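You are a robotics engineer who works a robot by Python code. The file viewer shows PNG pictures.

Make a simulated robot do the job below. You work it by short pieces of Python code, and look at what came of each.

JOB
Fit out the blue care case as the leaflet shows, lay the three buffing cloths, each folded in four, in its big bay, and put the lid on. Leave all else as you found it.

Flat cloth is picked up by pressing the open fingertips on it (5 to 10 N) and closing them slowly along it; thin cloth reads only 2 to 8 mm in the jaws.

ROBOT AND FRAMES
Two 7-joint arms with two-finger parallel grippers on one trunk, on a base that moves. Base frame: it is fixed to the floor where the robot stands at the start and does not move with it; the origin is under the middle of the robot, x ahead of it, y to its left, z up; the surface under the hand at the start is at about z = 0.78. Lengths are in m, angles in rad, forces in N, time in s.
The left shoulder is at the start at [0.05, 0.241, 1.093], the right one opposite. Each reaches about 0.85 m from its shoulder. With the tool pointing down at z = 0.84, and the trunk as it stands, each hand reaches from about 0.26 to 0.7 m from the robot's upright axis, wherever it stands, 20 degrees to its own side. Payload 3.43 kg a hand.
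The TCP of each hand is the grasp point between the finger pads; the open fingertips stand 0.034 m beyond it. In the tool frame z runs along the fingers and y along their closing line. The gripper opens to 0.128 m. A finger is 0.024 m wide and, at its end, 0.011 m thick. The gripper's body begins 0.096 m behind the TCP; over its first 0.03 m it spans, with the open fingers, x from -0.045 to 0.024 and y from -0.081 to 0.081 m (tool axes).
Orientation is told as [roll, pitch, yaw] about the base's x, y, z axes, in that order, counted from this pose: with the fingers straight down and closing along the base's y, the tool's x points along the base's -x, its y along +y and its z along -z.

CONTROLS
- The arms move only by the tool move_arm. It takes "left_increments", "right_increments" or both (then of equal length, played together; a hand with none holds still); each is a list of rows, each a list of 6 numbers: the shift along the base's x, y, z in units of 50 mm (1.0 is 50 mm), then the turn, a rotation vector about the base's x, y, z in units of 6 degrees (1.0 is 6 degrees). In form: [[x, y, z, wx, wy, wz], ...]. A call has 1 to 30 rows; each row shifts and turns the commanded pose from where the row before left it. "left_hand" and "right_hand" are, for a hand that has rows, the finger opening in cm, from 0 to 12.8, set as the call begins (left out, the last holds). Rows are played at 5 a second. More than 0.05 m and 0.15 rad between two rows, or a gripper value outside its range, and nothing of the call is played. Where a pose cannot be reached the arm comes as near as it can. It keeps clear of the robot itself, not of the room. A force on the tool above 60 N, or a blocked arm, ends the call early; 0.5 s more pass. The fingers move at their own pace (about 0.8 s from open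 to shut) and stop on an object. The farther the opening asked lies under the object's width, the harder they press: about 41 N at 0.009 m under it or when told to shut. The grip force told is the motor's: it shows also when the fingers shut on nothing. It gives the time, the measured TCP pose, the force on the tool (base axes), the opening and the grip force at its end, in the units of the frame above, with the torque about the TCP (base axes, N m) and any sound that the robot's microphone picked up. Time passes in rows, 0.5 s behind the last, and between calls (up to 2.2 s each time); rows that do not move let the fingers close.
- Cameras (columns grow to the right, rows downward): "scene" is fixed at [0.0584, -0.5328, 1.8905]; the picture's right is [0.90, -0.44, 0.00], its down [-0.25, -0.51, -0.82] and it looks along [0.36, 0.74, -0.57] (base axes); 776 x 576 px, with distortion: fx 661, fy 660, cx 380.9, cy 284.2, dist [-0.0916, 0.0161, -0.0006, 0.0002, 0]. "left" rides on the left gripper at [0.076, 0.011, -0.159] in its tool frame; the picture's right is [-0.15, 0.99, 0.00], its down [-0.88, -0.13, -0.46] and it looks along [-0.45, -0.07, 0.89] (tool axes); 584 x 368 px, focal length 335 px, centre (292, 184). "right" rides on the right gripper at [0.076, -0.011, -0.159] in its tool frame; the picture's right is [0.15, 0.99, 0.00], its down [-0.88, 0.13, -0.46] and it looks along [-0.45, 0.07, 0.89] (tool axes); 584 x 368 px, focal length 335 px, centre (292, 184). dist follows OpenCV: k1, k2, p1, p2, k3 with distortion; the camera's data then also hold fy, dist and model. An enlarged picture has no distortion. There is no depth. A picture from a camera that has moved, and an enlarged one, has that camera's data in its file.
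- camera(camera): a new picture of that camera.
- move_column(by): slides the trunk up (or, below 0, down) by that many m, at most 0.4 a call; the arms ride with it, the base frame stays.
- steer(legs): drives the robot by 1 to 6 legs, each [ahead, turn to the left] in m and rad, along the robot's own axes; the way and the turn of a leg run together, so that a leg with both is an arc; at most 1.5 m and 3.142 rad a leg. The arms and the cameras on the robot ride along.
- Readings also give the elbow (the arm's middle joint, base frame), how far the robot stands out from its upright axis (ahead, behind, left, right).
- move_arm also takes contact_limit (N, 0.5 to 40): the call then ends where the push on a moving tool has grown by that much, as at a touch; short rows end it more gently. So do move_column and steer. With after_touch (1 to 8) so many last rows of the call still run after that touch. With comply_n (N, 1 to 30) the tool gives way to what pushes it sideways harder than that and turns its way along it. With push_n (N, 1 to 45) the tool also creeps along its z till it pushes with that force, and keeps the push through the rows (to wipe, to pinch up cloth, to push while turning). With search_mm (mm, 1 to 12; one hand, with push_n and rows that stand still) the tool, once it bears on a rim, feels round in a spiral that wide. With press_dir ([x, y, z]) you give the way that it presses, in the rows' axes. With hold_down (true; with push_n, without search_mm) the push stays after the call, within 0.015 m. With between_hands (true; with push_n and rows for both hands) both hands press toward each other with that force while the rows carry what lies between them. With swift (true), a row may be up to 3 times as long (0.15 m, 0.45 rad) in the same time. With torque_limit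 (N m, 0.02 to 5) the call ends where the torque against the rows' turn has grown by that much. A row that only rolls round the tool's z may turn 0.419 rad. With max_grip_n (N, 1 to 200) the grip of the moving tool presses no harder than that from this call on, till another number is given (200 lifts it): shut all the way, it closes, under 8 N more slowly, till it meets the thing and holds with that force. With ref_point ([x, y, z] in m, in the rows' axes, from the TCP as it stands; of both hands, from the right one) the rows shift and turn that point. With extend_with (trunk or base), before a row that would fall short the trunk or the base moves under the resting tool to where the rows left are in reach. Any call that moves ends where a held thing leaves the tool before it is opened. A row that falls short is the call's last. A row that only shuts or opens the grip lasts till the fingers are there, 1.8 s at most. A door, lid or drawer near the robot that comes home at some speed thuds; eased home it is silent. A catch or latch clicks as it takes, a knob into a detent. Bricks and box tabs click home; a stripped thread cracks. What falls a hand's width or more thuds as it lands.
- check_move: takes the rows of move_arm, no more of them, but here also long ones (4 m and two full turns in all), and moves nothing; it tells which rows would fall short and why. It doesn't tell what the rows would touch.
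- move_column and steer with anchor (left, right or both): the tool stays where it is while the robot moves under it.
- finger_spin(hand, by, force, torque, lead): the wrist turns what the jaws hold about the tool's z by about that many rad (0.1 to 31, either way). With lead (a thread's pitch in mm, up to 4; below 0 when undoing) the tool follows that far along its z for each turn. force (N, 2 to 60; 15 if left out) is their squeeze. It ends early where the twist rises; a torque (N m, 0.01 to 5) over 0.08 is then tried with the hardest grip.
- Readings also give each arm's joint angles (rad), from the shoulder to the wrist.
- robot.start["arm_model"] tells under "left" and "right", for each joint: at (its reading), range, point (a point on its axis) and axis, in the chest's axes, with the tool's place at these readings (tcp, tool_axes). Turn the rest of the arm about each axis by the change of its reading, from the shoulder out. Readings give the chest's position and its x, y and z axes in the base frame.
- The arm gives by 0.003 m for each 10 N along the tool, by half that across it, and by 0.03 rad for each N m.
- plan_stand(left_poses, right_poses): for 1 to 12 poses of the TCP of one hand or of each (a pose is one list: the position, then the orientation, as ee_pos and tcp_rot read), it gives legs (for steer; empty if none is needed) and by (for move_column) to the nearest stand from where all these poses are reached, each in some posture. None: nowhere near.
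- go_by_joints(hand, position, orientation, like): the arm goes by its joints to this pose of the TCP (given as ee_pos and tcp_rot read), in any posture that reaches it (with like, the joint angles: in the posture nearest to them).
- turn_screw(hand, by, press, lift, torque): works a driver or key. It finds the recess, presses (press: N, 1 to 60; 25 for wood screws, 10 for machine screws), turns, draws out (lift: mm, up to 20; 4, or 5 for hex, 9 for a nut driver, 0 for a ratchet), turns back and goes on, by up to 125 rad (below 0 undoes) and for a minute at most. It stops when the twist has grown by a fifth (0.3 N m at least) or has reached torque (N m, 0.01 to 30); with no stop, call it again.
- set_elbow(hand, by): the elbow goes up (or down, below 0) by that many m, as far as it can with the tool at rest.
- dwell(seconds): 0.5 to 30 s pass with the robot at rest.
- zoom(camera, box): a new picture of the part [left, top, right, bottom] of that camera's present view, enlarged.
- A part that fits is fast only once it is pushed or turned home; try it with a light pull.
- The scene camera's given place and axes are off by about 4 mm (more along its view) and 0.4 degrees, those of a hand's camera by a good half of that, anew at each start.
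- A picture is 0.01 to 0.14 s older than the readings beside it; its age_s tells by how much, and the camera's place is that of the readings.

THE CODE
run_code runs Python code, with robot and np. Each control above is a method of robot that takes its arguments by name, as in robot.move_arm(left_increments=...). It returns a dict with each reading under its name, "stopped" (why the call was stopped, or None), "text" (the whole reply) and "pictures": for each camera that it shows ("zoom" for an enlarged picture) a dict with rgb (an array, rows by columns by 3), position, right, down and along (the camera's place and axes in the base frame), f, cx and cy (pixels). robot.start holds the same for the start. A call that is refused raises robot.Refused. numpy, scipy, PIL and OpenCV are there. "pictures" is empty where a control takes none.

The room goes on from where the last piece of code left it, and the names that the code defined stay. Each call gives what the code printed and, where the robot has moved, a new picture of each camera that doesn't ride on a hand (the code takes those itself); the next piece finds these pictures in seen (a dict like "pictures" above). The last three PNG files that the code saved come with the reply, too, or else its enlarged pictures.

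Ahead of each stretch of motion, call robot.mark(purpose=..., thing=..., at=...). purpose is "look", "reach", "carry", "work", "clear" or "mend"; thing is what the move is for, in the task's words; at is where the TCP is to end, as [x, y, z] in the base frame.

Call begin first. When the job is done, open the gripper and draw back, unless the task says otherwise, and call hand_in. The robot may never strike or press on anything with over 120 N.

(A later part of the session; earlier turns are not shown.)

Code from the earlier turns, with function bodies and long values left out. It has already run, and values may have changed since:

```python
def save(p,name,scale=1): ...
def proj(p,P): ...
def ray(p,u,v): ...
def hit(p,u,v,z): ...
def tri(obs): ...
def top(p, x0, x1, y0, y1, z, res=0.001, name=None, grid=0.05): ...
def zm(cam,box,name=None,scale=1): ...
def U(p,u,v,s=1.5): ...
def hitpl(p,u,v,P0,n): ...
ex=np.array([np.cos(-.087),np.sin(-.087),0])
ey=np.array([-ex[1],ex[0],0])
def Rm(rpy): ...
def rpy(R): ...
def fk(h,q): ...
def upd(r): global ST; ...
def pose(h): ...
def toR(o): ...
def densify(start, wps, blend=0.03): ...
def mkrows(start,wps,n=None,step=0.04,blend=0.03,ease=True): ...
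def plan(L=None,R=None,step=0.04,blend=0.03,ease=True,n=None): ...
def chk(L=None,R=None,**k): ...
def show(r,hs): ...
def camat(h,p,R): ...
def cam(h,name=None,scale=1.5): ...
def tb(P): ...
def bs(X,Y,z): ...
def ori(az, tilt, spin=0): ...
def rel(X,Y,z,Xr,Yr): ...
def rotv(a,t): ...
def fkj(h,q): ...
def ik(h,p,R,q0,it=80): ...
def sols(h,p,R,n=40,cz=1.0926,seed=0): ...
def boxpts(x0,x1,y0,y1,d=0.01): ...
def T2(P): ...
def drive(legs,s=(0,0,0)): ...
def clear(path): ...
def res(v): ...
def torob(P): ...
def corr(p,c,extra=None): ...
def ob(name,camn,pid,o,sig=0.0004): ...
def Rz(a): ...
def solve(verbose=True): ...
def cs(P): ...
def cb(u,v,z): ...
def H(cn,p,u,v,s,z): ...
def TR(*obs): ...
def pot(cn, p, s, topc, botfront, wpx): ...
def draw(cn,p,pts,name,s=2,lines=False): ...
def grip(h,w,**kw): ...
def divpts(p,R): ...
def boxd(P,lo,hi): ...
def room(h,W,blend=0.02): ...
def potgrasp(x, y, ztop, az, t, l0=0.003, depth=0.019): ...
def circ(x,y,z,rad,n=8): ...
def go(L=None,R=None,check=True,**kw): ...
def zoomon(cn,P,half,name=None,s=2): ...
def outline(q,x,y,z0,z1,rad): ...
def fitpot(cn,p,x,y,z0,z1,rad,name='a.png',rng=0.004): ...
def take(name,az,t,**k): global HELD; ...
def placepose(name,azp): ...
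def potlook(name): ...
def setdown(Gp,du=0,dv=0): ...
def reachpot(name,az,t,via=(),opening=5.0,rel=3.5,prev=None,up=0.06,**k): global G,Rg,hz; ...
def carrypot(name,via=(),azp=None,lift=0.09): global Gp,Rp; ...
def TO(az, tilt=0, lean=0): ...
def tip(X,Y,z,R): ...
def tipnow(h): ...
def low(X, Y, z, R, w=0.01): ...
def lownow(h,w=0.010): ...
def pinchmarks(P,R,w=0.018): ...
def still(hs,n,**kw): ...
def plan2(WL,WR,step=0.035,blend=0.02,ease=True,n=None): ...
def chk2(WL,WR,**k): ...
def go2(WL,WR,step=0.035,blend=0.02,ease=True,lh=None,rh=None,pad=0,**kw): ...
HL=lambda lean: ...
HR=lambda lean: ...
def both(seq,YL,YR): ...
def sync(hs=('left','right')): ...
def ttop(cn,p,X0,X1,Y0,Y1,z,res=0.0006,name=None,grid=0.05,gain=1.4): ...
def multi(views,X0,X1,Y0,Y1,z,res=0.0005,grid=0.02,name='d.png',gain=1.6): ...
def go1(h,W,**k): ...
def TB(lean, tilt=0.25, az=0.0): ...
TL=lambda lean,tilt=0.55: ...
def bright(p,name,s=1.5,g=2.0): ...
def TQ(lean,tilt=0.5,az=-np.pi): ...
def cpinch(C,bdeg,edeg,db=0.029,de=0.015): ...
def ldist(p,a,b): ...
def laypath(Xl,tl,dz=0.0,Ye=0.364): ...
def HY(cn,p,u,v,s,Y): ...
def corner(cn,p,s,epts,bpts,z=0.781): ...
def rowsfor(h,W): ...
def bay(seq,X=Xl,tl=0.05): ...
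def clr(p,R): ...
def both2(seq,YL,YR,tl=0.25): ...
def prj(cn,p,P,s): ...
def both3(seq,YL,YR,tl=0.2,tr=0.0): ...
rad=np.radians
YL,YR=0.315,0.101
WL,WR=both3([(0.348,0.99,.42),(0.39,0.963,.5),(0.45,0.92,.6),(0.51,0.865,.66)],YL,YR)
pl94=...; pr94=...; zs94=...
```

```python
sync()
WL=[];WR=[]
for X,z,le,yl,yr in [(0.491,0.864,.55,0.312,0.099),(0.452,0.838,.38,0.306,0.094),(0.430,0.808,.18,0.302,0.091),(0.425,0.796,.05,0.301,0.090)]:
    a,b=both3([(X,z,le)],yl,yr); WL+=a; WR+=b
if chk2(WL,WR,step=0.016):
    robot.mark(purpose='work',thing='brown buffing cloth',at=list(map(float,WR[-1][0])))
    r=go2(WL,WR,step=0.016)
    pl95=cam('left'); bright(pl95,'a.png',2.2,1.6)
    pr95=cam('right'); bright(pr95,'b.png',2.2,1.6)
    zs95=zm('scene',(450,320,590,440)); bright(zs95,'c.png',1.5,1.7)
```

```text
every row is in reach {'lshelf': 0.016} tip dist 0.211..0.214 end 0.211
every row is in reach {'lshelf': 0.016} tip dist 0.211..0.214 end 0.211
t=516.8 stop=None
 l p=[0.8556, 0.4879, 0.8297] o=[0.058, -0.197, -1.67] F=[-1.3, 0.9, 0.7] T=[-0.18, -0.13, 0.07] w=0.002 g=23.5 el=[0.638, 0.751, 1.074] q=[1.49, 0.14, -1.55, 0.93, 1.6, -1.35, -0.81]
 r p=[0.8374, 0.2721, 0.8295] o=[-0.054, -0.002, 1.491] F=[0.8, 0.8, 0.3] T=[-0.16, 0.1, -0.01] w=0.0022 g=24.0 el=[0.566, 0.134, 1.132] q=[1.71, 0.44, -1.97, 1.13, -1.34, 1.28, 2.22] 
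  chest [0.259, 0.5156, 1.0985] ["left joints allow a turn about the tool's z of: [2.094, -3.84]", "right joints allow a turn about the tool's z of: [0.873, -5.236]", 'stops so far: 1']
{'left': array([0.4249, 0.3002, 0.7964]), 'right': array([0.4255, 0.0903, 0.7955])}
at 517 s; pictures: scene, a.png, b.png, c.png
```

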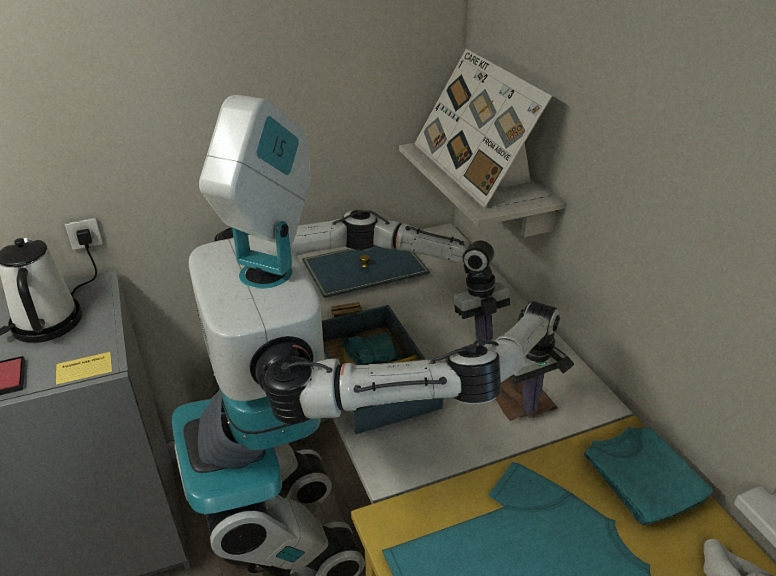

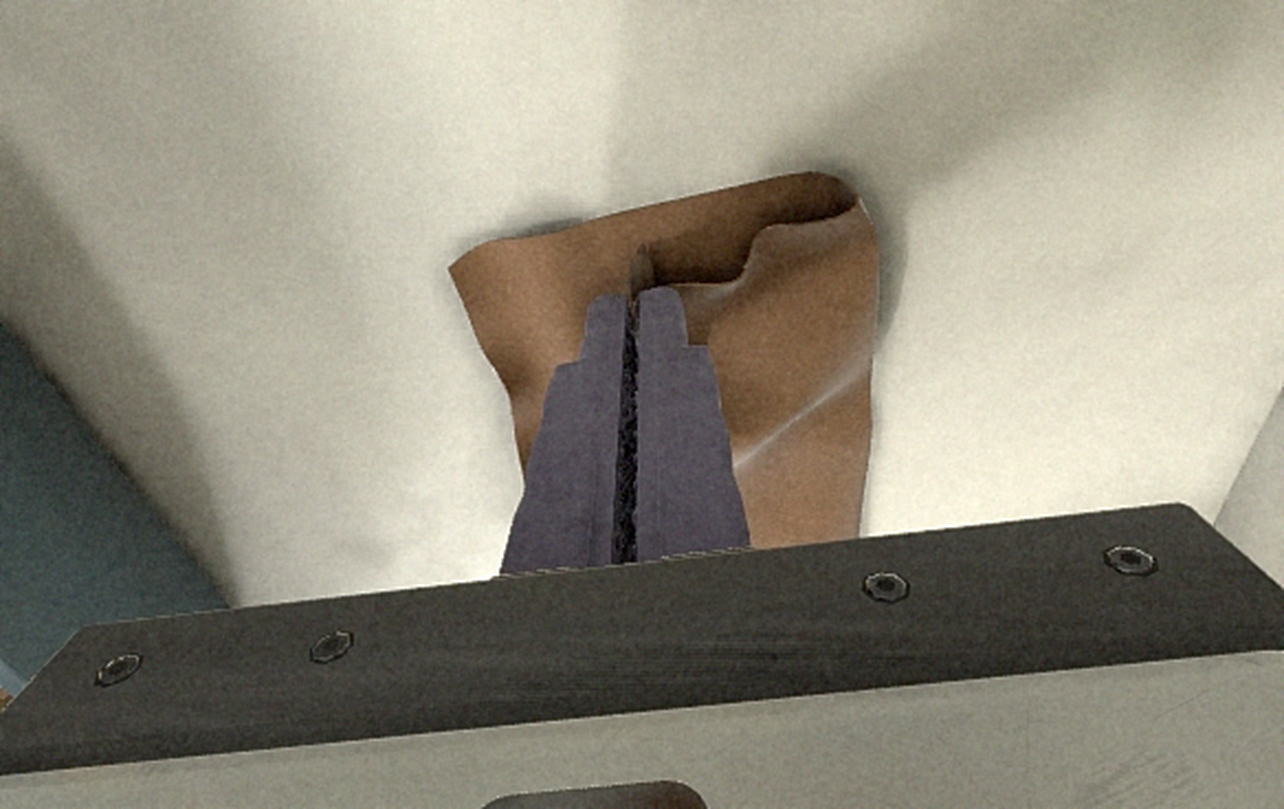

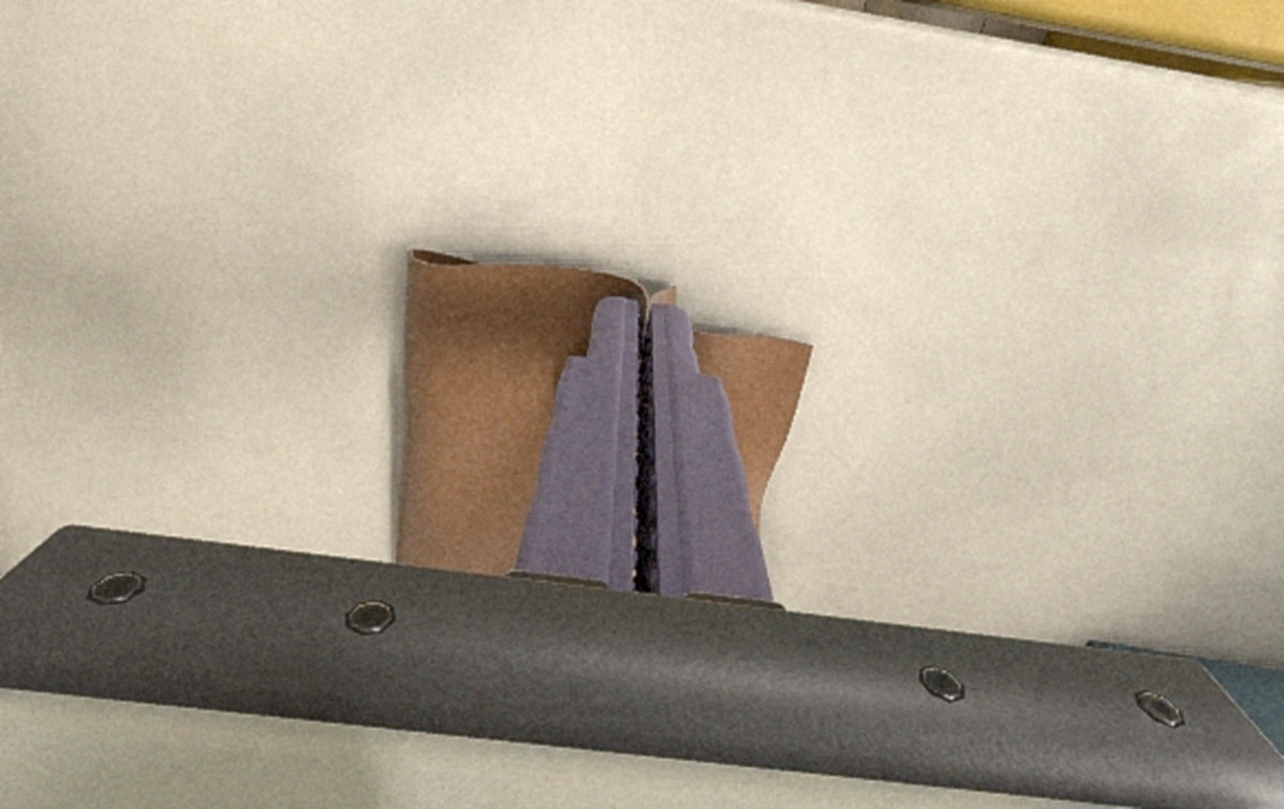

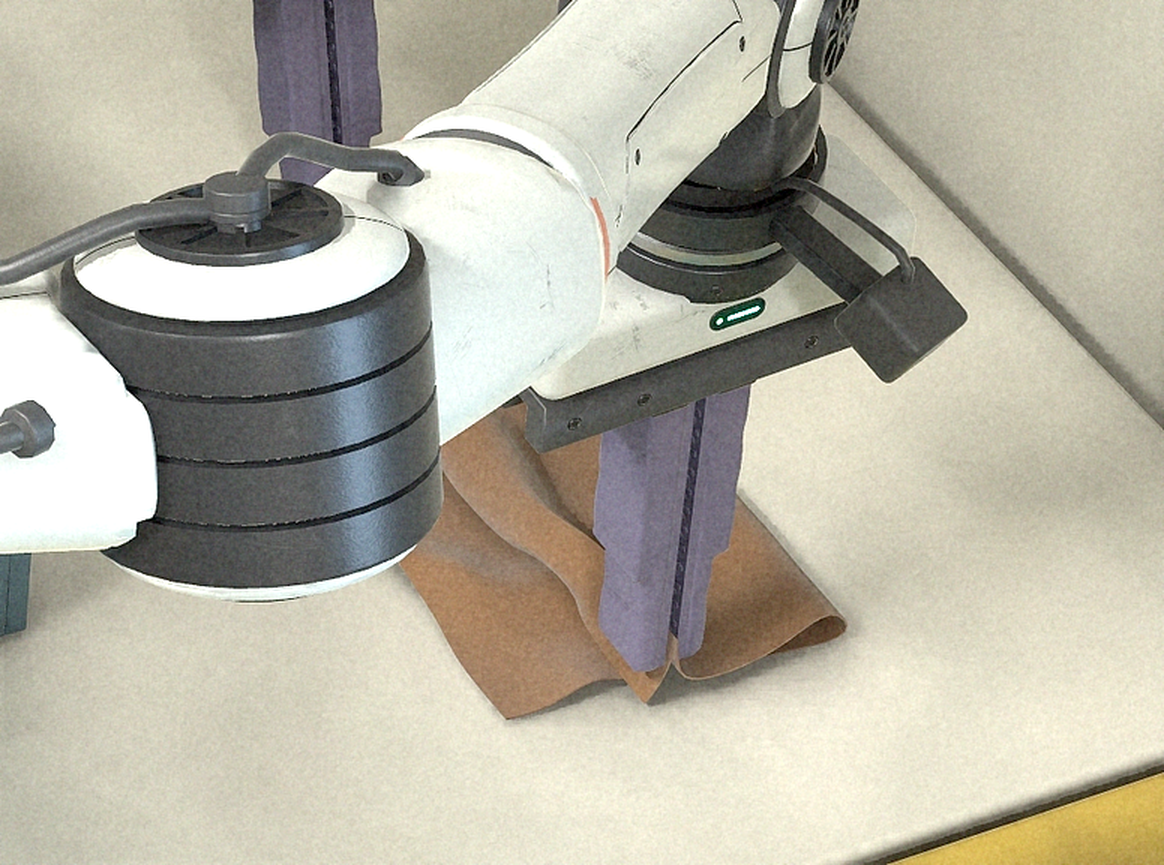

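```python
zl95=zm('left',(250,70,410,171)); bright(zl95,'a.png',2.2,2.4)
print('L',[np.round(tb(H('left',pl95,u,v,2.2,z)),3).tolist() for u,v,z in [(449,267,.782),(600,217,.782),(700,195,.782),(810,171,.782),(642,245,.783),(735,280,.785),(770,226,.79),(877,240,.788),(862,530,.788)]])
print('R',[np.round(tb(H('right',pr95,u,v,2.2,z)),3).tolist() for u,v,z in [(812,346,.782),(700,332,.782),(676,287,.783),(540,266,.785),(409,250,.786),(397,560,.786)]])
```

```text
L [[0.375, 0.323, 0.782], [0.419, 0.33, 0.782], [0.447, 0.331, 0.782], [0.478, 0.333, 0.782], [0.43, 0.32, 0.783], [0.455, 0.305, 0.785], [0.465, 0.323, 0.79], [0.495, 0.312, 0.788], [0.496, 0.19, 0.788]]
R [[0.375, 0.087, 0.782], [0.408, 0.089, 0.782], [0.418, 0.076, 0.783], [0.457, 0.076, 0.785], [0.494, 0.078, 0.786], [0.497, 0.19, 0.786]]
at 517 s; pictures: a.png
```

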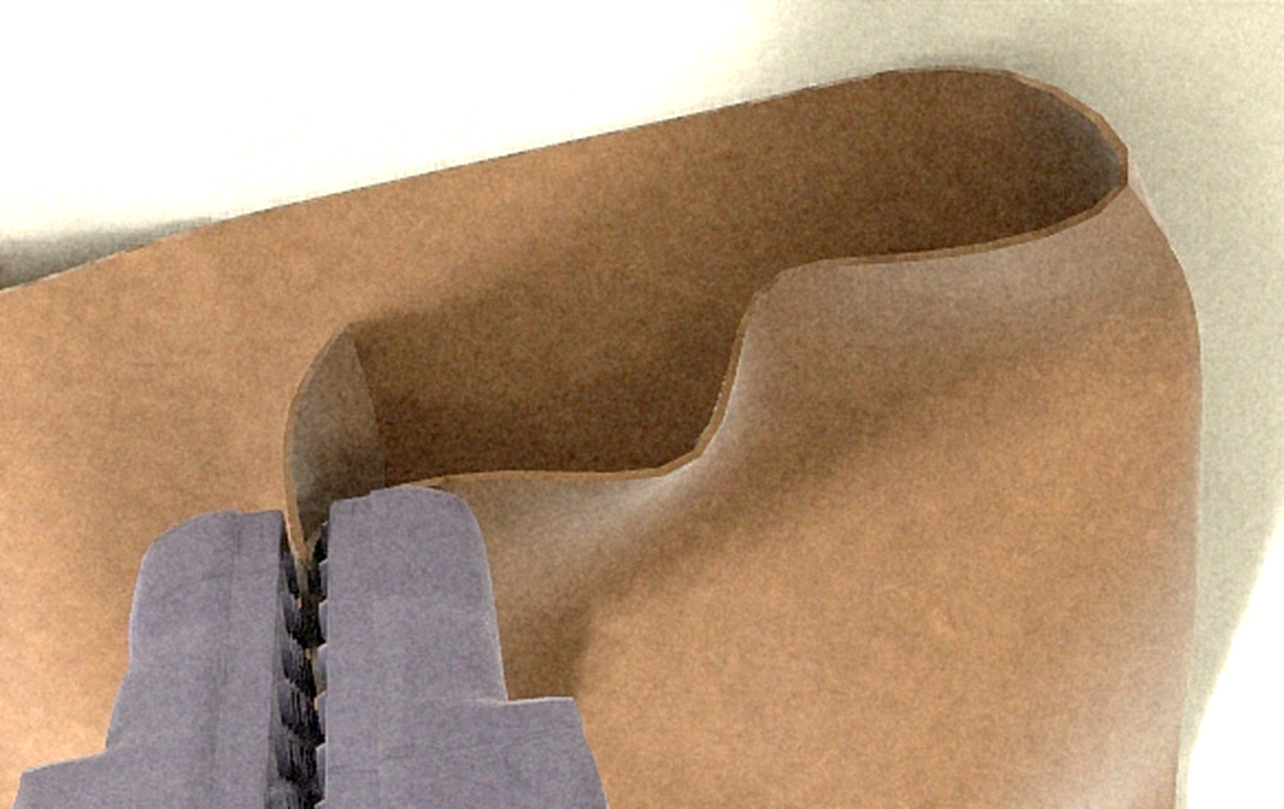

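```python
sync()
TL=TO(-np.pi/2,0.18,0.0); TRr=TO(-1.5*np.pi,0.0,0.0)
WL=[tip(0.414,0.301,0.804,TO(-np.pi/2,0.19,0.03)),tip(0.419,0.301,0.796,TL),tip(0.428,0.301,0.788,TL)]
WR=[tip(0.4255,0.0905,0.786,TRr)]
robot.mark(purpose='work',thing='brown buffing cloth',at=list(map(float,WL[-1][0])))
r=go(L=WL,R=WR,step=0.007,blend=0.003)
zl96=zm('left',(250,70,410,171)); bright(zl96,'a.png',1.6,2.4)
zr96=zm('right',(220,80,380,181)); bright(zr96,'b.png',1.6,2.2)
print(lownow('left'),lownow('right'))
```

```text
t=518.4 stop=None
 l p=[0.8601, 0.4873, 0.8219] o=[0.009, -0.183, -1.66] F=[-0.5, 1.2, -1.0] T=[-0.39, -0.09, 0.12] w=0.002 g=23.8 el=[0.637, 0.729, 1.07] q=[1.48, 0.07, -1.54, 0.78, 1.62, -1.4, -0.88]
 r p=[0.8395, 0.2727, 0.8202] o=[-0.014, -0.002, 1.492] F=[-0.1, 0.5, 0.2] T=[-0.15, -0.03, 0.0] w=0.0022 g=23.6 el=[0.572, 0.145, 1.123] q=[1.68, 0.4, -1.96, 1.05, -1.31, 1.31, 2.17] 
  chest [0.2591, 0.5156, 1.0985] ["left joints allow a turn about the tool's z of: [2.094, -3.84]", "right joints allow a turn about the tool's z of: [0.873, -5.061]", 'stops so far: 1']
[0.4279 0.3103 0.7866] [0.4262 0.091  0.7862]
at 518 s; pictures: scene, a.png, b.png
```

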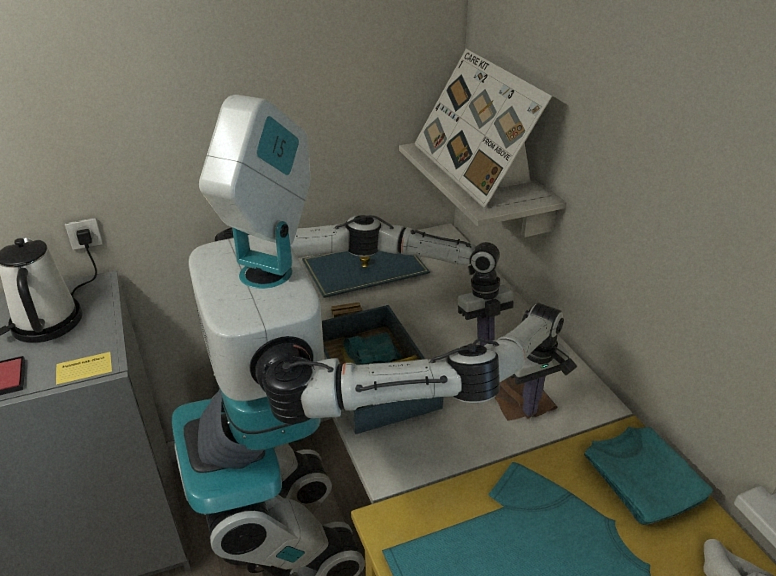

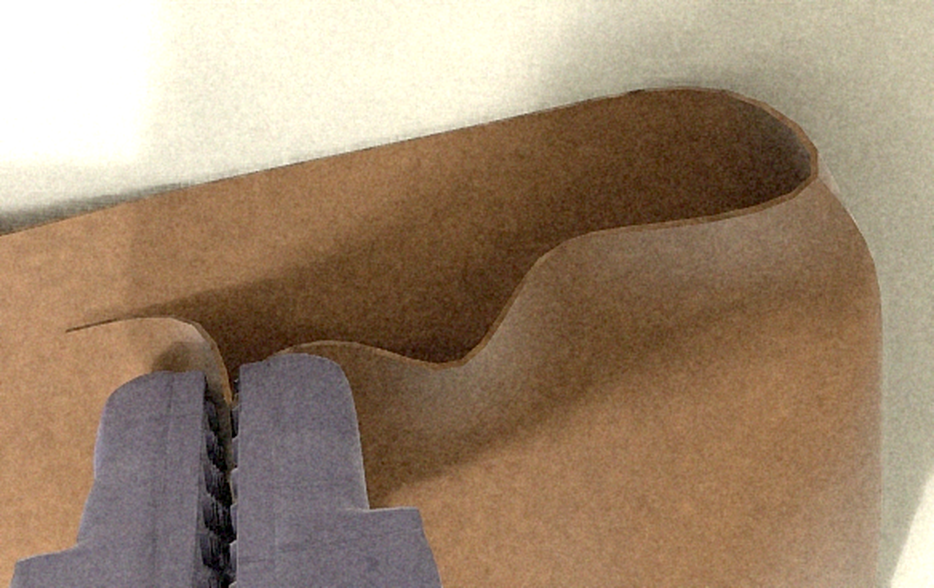

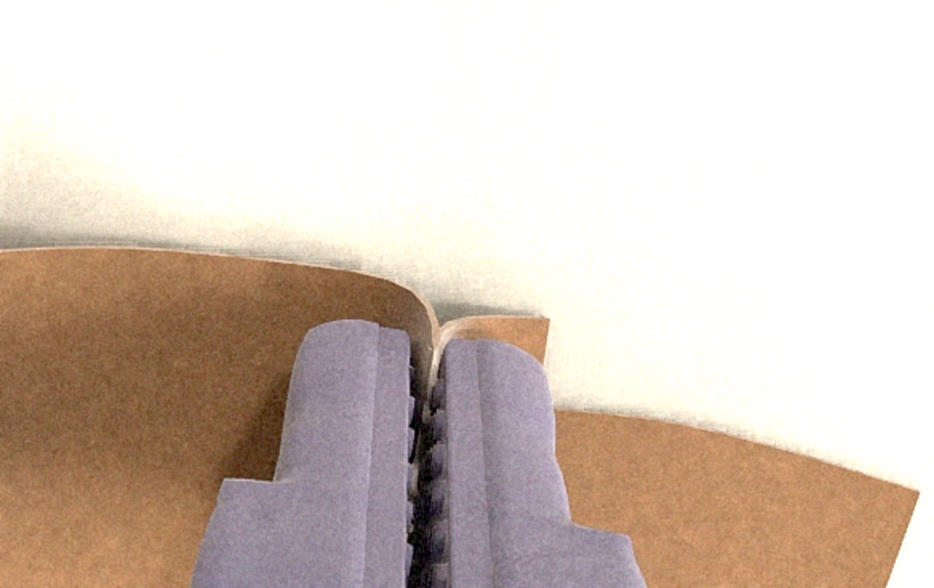

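```python
robot.mark(purpose='work',thing='brown buffing cloth',at=list(map(float,bs(0.407,0.301,0.817))))
still(['left','right'],3,push_n=4,press_dir=[0,0,-1])
def shiftrows(d,fr): return [[*map(float,(d[0]*ex+d[1]*ey)*f/0.05),0.,0.,0.] for f in fr]
fr=[0.3,0.4,0.3]
r=robot.move_arm(left_increments=shiftrows((-0.021,0),fr),right_increments=shiftrows((-0.019,0),fr),left_hand=2.7,right_hand=3.6,push_n=4,press_dir=[0,0,-1]); upd(r); show(r,['left','right']); sync()
print(lownow('left'),lownow('right'))
pl97=cam('left'); bright(pl97,'a.png',2.2,1.7)
pr97=cam('right'); bright(pr97,'b.png',2.2,1.6)
zs97=zm('scene',(470,345,580,430)); bright(zs97,'c.png',1.5,1.8)
```

```text
t=519.3 stop=None
 l p=[0.8602, 0.4878, 0.8174] o=[0.01, -0.183, -1.66] F=[-1.0, 1.8, 2.0] T=[-0.35, -0.14, 0.32] w=0.002 g=23.8 el=[0.637, 0.729, 1.067] q=[1.47, 0.07, -1.54, 0.78, 1.62, -1.39, -0.89]
 r p=[0.8396, 0.2727, 0.8163] o=[-0.016, -0.002, 1.492] F=[0.8, 0.5, 2.2] T=[-0.09, 0.13, 0.16] w=0.0022 g=23.3 el=[0.573, 0.145, 1.121] q=[1.67, 0.4, -1.96, 1.04, -1.31, 1.31, 2.17] 
  chest [0.2586, 0.5157, 1.0986] ["left joints allow a turn about the tool's z of: [2.094, -3.84]", "right joints allow a turn about the tool's z of: [0.873, -5.061]", 'stops so far: 1']
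{'left': array([0.428 , 0.3108, 0.7821]), 'right': array([0.4263, 0.091 , 0.7823])}
t=520.4 stop=None
 l p=[0.8407, 0.4891, 0.8173] o=[0.005, -0.182, -1.66] F=[0.9, 1.6, 2.4] T=[-0.17, -0.11, -0.01] w=0.0269 g=0.1 el=[0.637, 0.75, 1.066] q=[1.46, 0.14, -1.54, 0.94, 1.6, -1.39, -0.79]
 r p=[0.8207, 0.2742, 0.8162] o=[-0.005, 0.002, 1.492] F=[2.3, 1.0, 2.6] T=[-0.01, 0.43, 0.04] w=0.0361 g=0.0 el=[0.566, 0.132, 1.126] q=[1.7, 0.44, -1.97, 1.16, -1.33, 1.3, 2.23] 
  chest [0.2588, 0.5157, 1.0985] ["left joints allow a turn about the tool's z of: [2.094, -3.665]", "right joints allow a turn about the tool's z of: [0.698, -5.236]", 'stops so far: 1']
[0.4083 0.3104 0.7821] [0.407  0.091  0.7822]
at 520 s; pictures: scene, a.png, b.png, c.png
```

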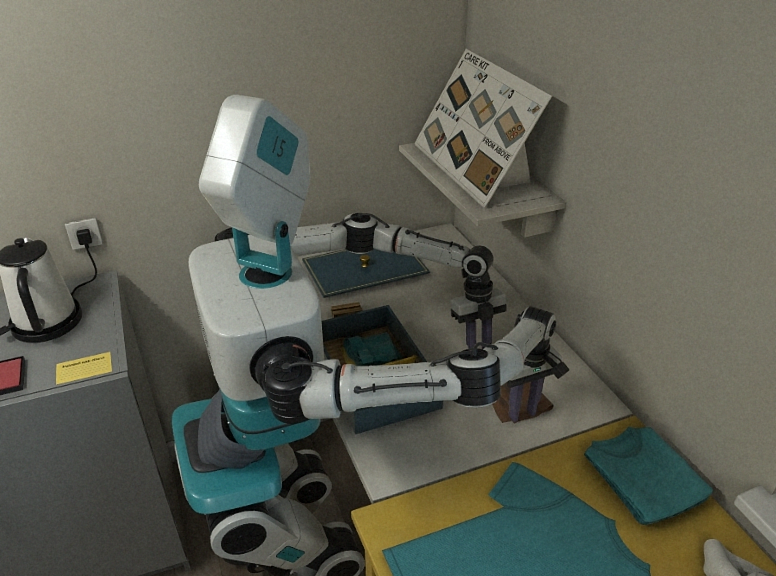

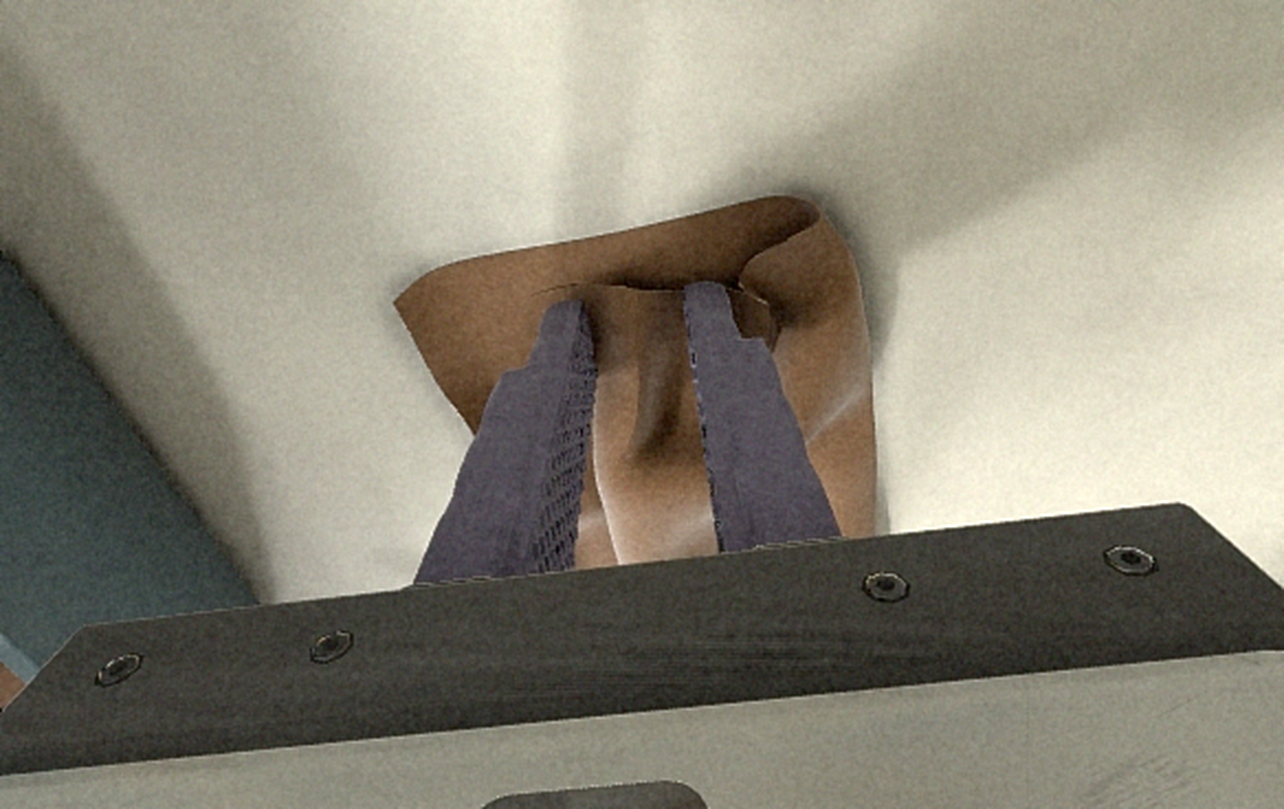

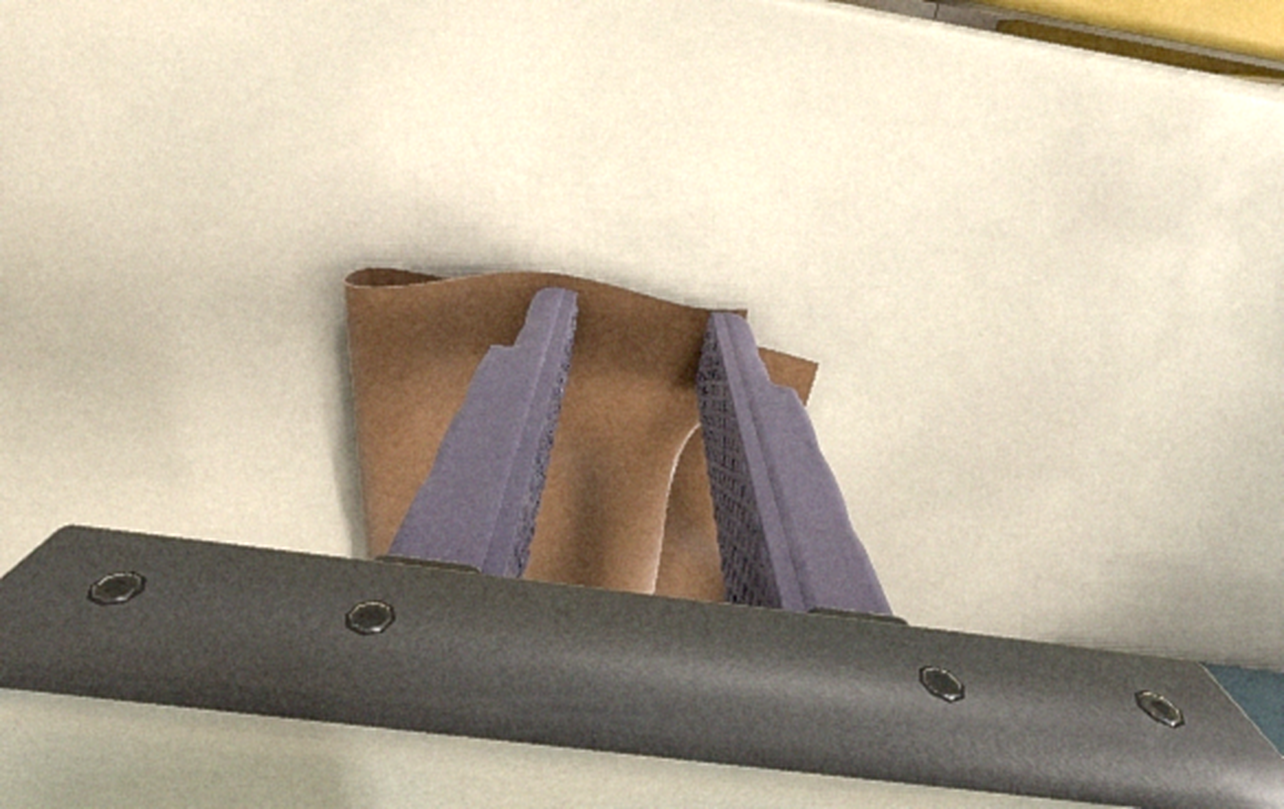

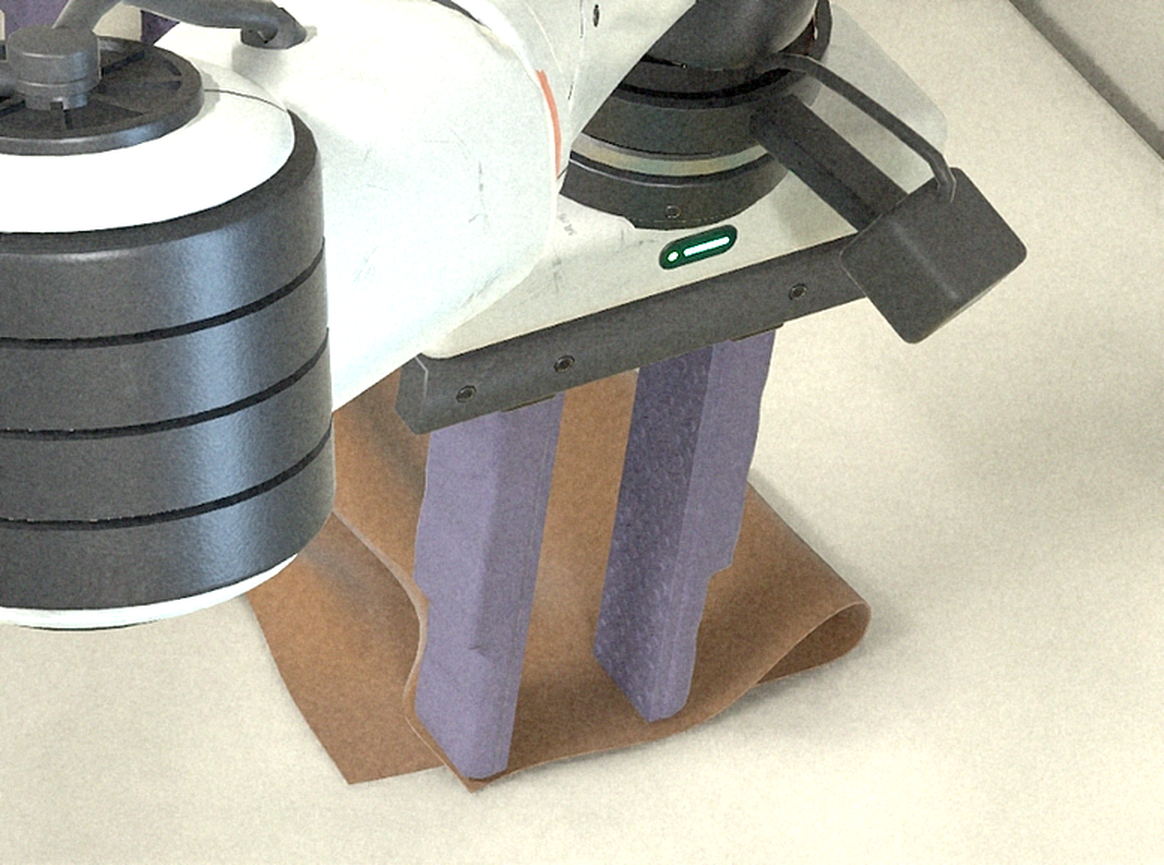

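```python
print('L',[np.round(tb(H('left',pl97,u,v,2.2,z)),3).tolist() for u,v,z in [(393,303,.783),(470,425,.783),(550,245,.782),(770,196,.782),(530,297,.783),(640,290,.784),(740,280,.786),(822,215,.79),(866,330,.79),(875,530,.79),(595,450,.785),(618,560,.785)]])
print('R',[np.round(tb(H('right',pr97,u,v,2.2,z)),3).tolist() for u,v,z in [(818,365,.782),(747,311,.783),(540,272,.783),(346,283,.788),(368,550,.788),(690,430,.785),(655,590,.785)]])
zl97=zm('left',(225,70,415,190)); bright(zl97,'a.png',2.2,2.4)
multi([('left',pl97),('right',pr97),('scene',zs97)],0.33,0.52,0.05,0.35,0.784,res=0.0006,grid=0.02,name='b.png',gain=1.9)
```

```text
L [[0.343, 0.32, 0.783], [0.352, 0.275, 0.783], [0.389, 0.33, 0.782], [0.447, 0.334, 0.782], [0.38, 0.316, 0.783], [0.41, 0.314, 0.784], [0.437, 0.314, 0.786], [0.458, 0.331, 0.79], [0.471, 0.295, 0.79], [0.477, 0.213, 0.79], [0.388, 0.26, 0.785], [0.387, 0.207, 0.785]]
R [[0.356, 0.089, 0.782], [0.38, 0.076, 0.783], [0.437, 0.075, 0.783], [0.486, 0.084, 0.788], [0.481, 0.172, 0.788], [0.388, 0.114, 0.785], [0.388, 0.175, 0.785]]
at 520 s; pictures: a.png, b.png
```

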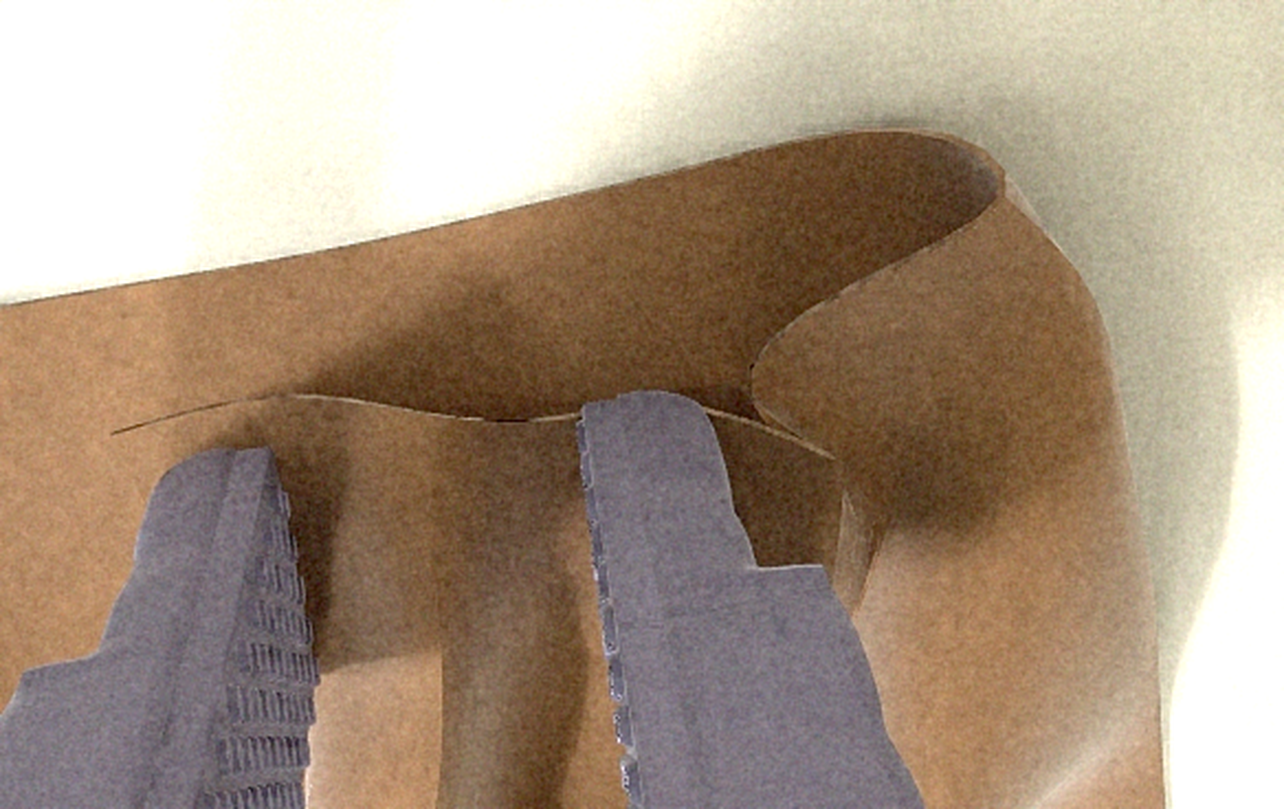

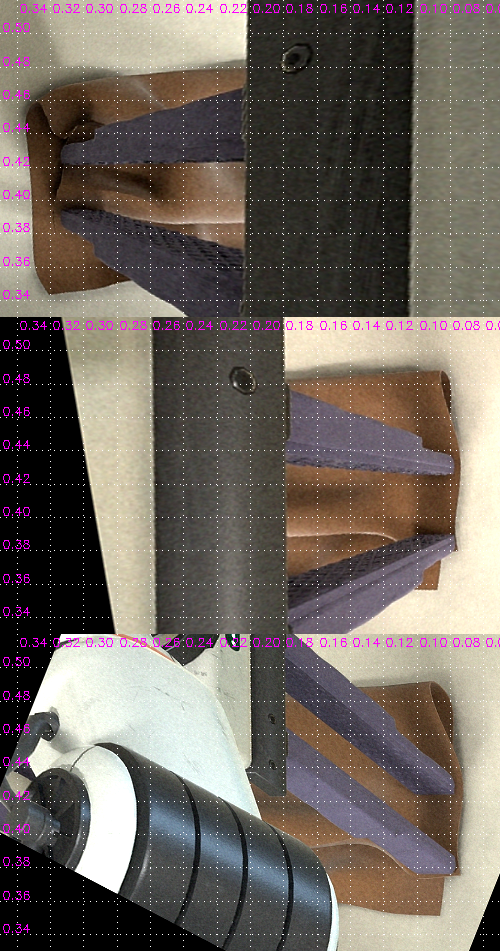

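```python
robot.mark(purpose='mend',thing='brown buffing cloth',at=list(map(float,pose('left')[0])))
still(['left','right'],6,push_n=5,press_dir=[0,0,-1],left_hand=0,right_hand=0,max_grip_n=7.5)
zl98=zm('left',(195,70,415,209)); bright(zl98,'a.png',2,2.4)
zr98=zm('right',(160,80,400,231)); bright(zr98,'b.png',2,2.2)
```

```text
t=524.4 stop=None
 l p=[0.839, 0.4892, 0.8172] o=[0.01, -0.183, -1.662] F=[0.0, 2.2, 5.1] T=[-0.24, 0.05, 0.12] w=0.0022 g=9.7 el=[0.637, 0.752, 1.065] q=[1.46, 0.14, -1.54, 0.95, 1.6, -1.39, -0.78]
 r p=[0.8202, 0.274, 0.816] o=[-0.007, -0.002, 1.487] F=[1.2, -0.5, 5.0] T=[-0.12, 0.23, 0.05] w=0.0022 g=9.1 el=[0.565, 0.131, 1.126] q=[1.69, 0.45, -1.97, 1.16, -1.33, 1.3, 2.23] 
  chest [0.2582, 0.5158, 1.0985] ["left joints allow a turn about the tool's z of: [2.094, -3.665]", "right joints allow a turn about the tool's z of: [0.698, -5.236]", 'stops so far: 1']
{'left': array([0.4067, 0.3103, 0.7819]), 'right': array([0.4066, 0.0906, 0.782 ])}
at 524 s; pictures: scene, a.png, b.png
```

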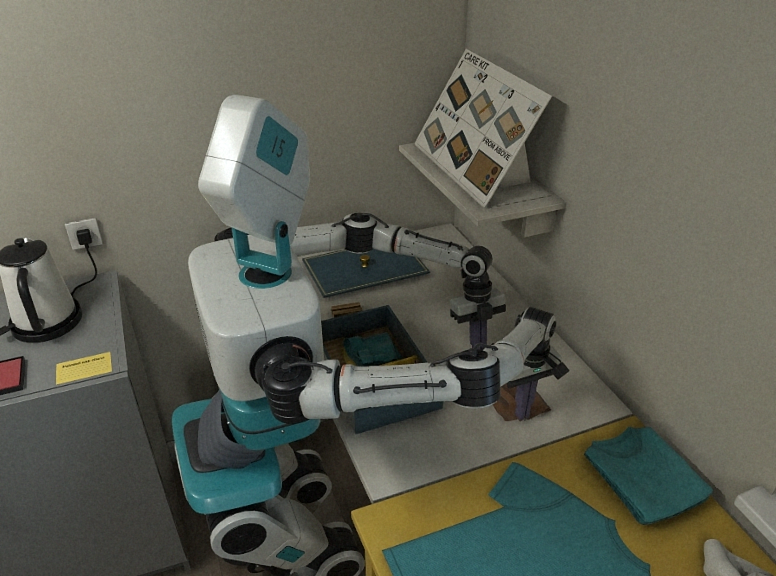

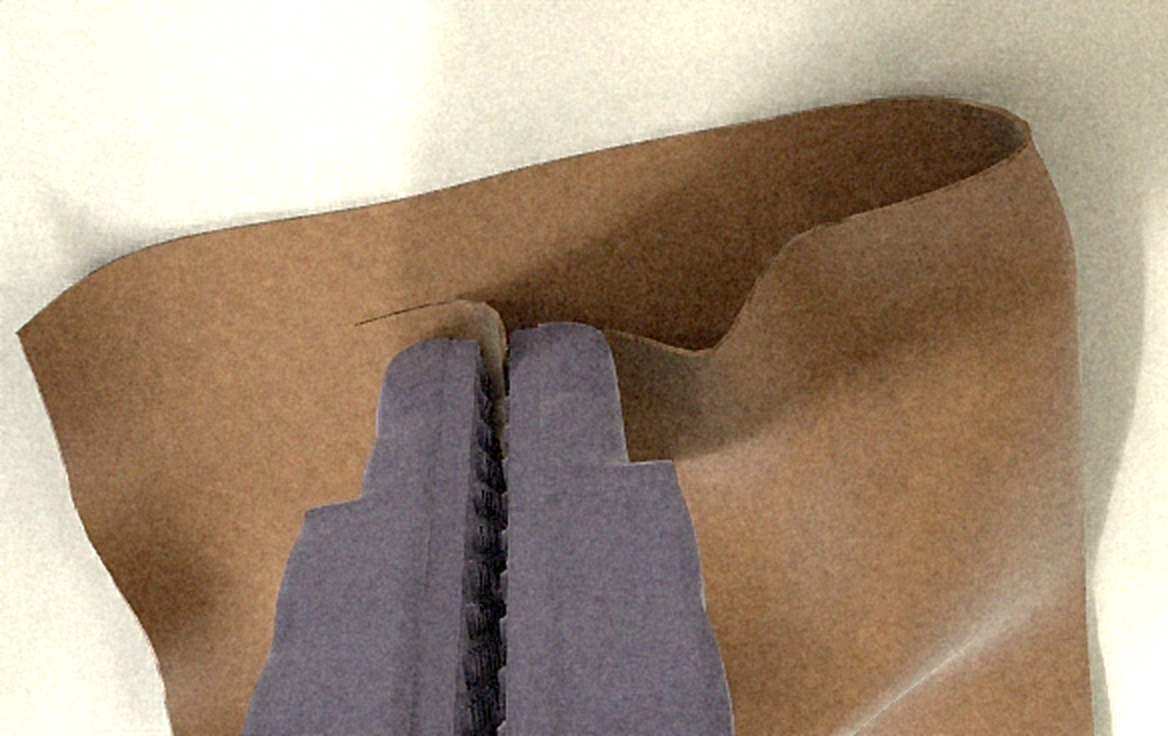

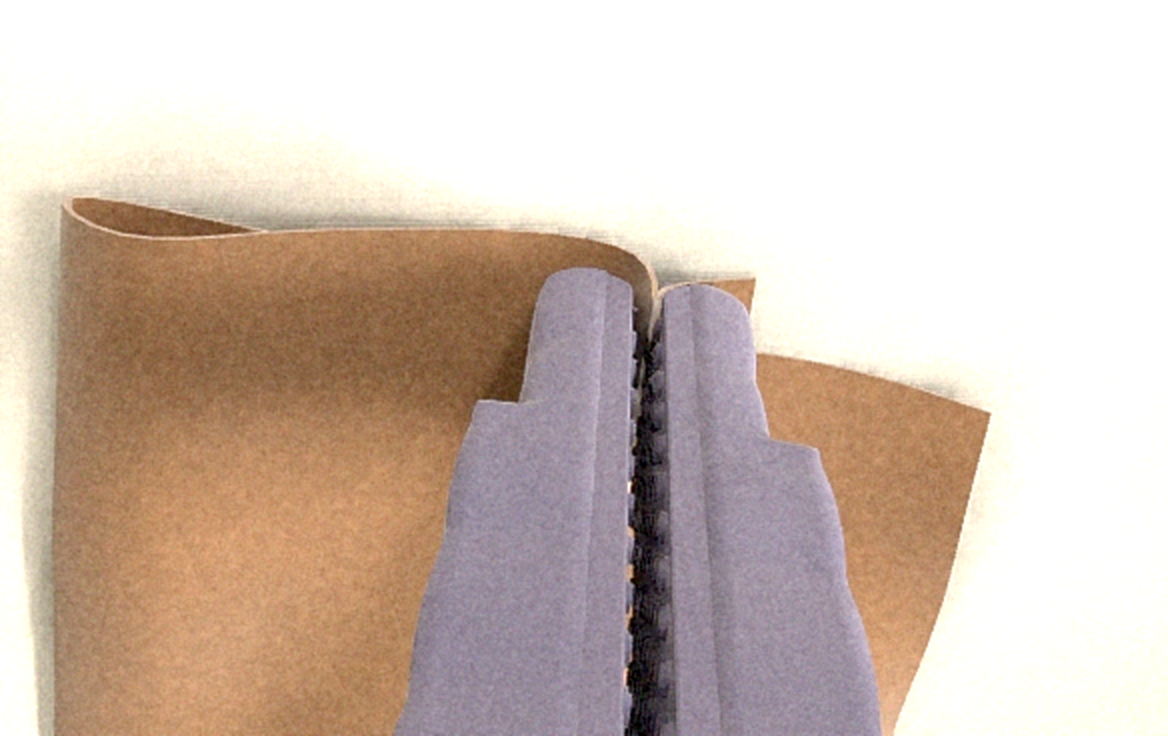

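```python
sync()
xl=tb(H('left',zl98,18,333,2,0.783)); xr=tb(H('right',zr98,990,413,2,0.782)); print(xl,xr,tb(H('left',zl98,160,670,2,0.783)))
XL=xl[0]+0.031; XR=xr[0]+0.027
WL=[tip(0.402,0.302,0.802,TL),tip(XL-0.010,0.304,0.806,TL),tip(XL-0.007,0.304,0.796,TL),tip(XL,0.304,0.7885,TL)]
WR=[tip(0.403,0.091,0.798,TRr),tip(XR-0.006,0.092,0.801,TRr),tip(XR-0.004,0.092,0.793,TRr),tip(XR,0.092,0.786,TRr)]
robot.mark(purpose='mend',thing='brown buffing cloth',at=list(map(float,WL[-1][0])))
r=go2(WL,WR,step=0.009,blend=0.005,lh=0,rh=0,max_grip_n=30)
pl99=cam('left'); bright(pl99,'a.png',2.2,1.7)
pr99=cam('right'); bright(pr99,'b.png',2.2,1.6)
```

```text
[0.3542 0.3213 0.783 ] [0.3608 0.0895 0.782 ] [0.357 0.271 0.783]
every row is in reach {'lshelf': 0.015} tip dist 0.210..0.212 end 0.212
t=526.7 stop=None
 l p=[0.8184, 0.4944, 0.8188] o=[0.005, -0.182, -1.66] F=[-1.1, 1.8, -1.5] T=[-0.28, -0.23, 0.25] w=0.0022 g=24.4 el=[0.636, 0.774, 1.063] q=[1.45, 0.22, -1.53, 1.11, 1.57, -1.39, -0.7]
 r p=[0.8021, 0.2775, 0.8173] o=[-0.007, -0.002, 1.487] F=[1.4, 1.3, -0.1] T=[-0.31, 0.26, 0.01] w=0.0022 g=23.4 el=[0.558, 0.118, 1.131] q=[1.72, 0.5, -1.97, 1.28, -1.35, 1.28, 2.3] 
  chest [0.2588, 0.5157, 1.0984] ["left joints allow a turn about the tool's z of: [2.269, -3.665]", "right joints allow a turn about the tool's z of: [0.698, -5.236]", 'stops so far: 1']
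{'left': array([0.3856, 0.3039, 0.7854]), 'right': array([0.3883, 0.0926, 0.7833])}
at 527 s; pictures: scene, a.png, b.png
```

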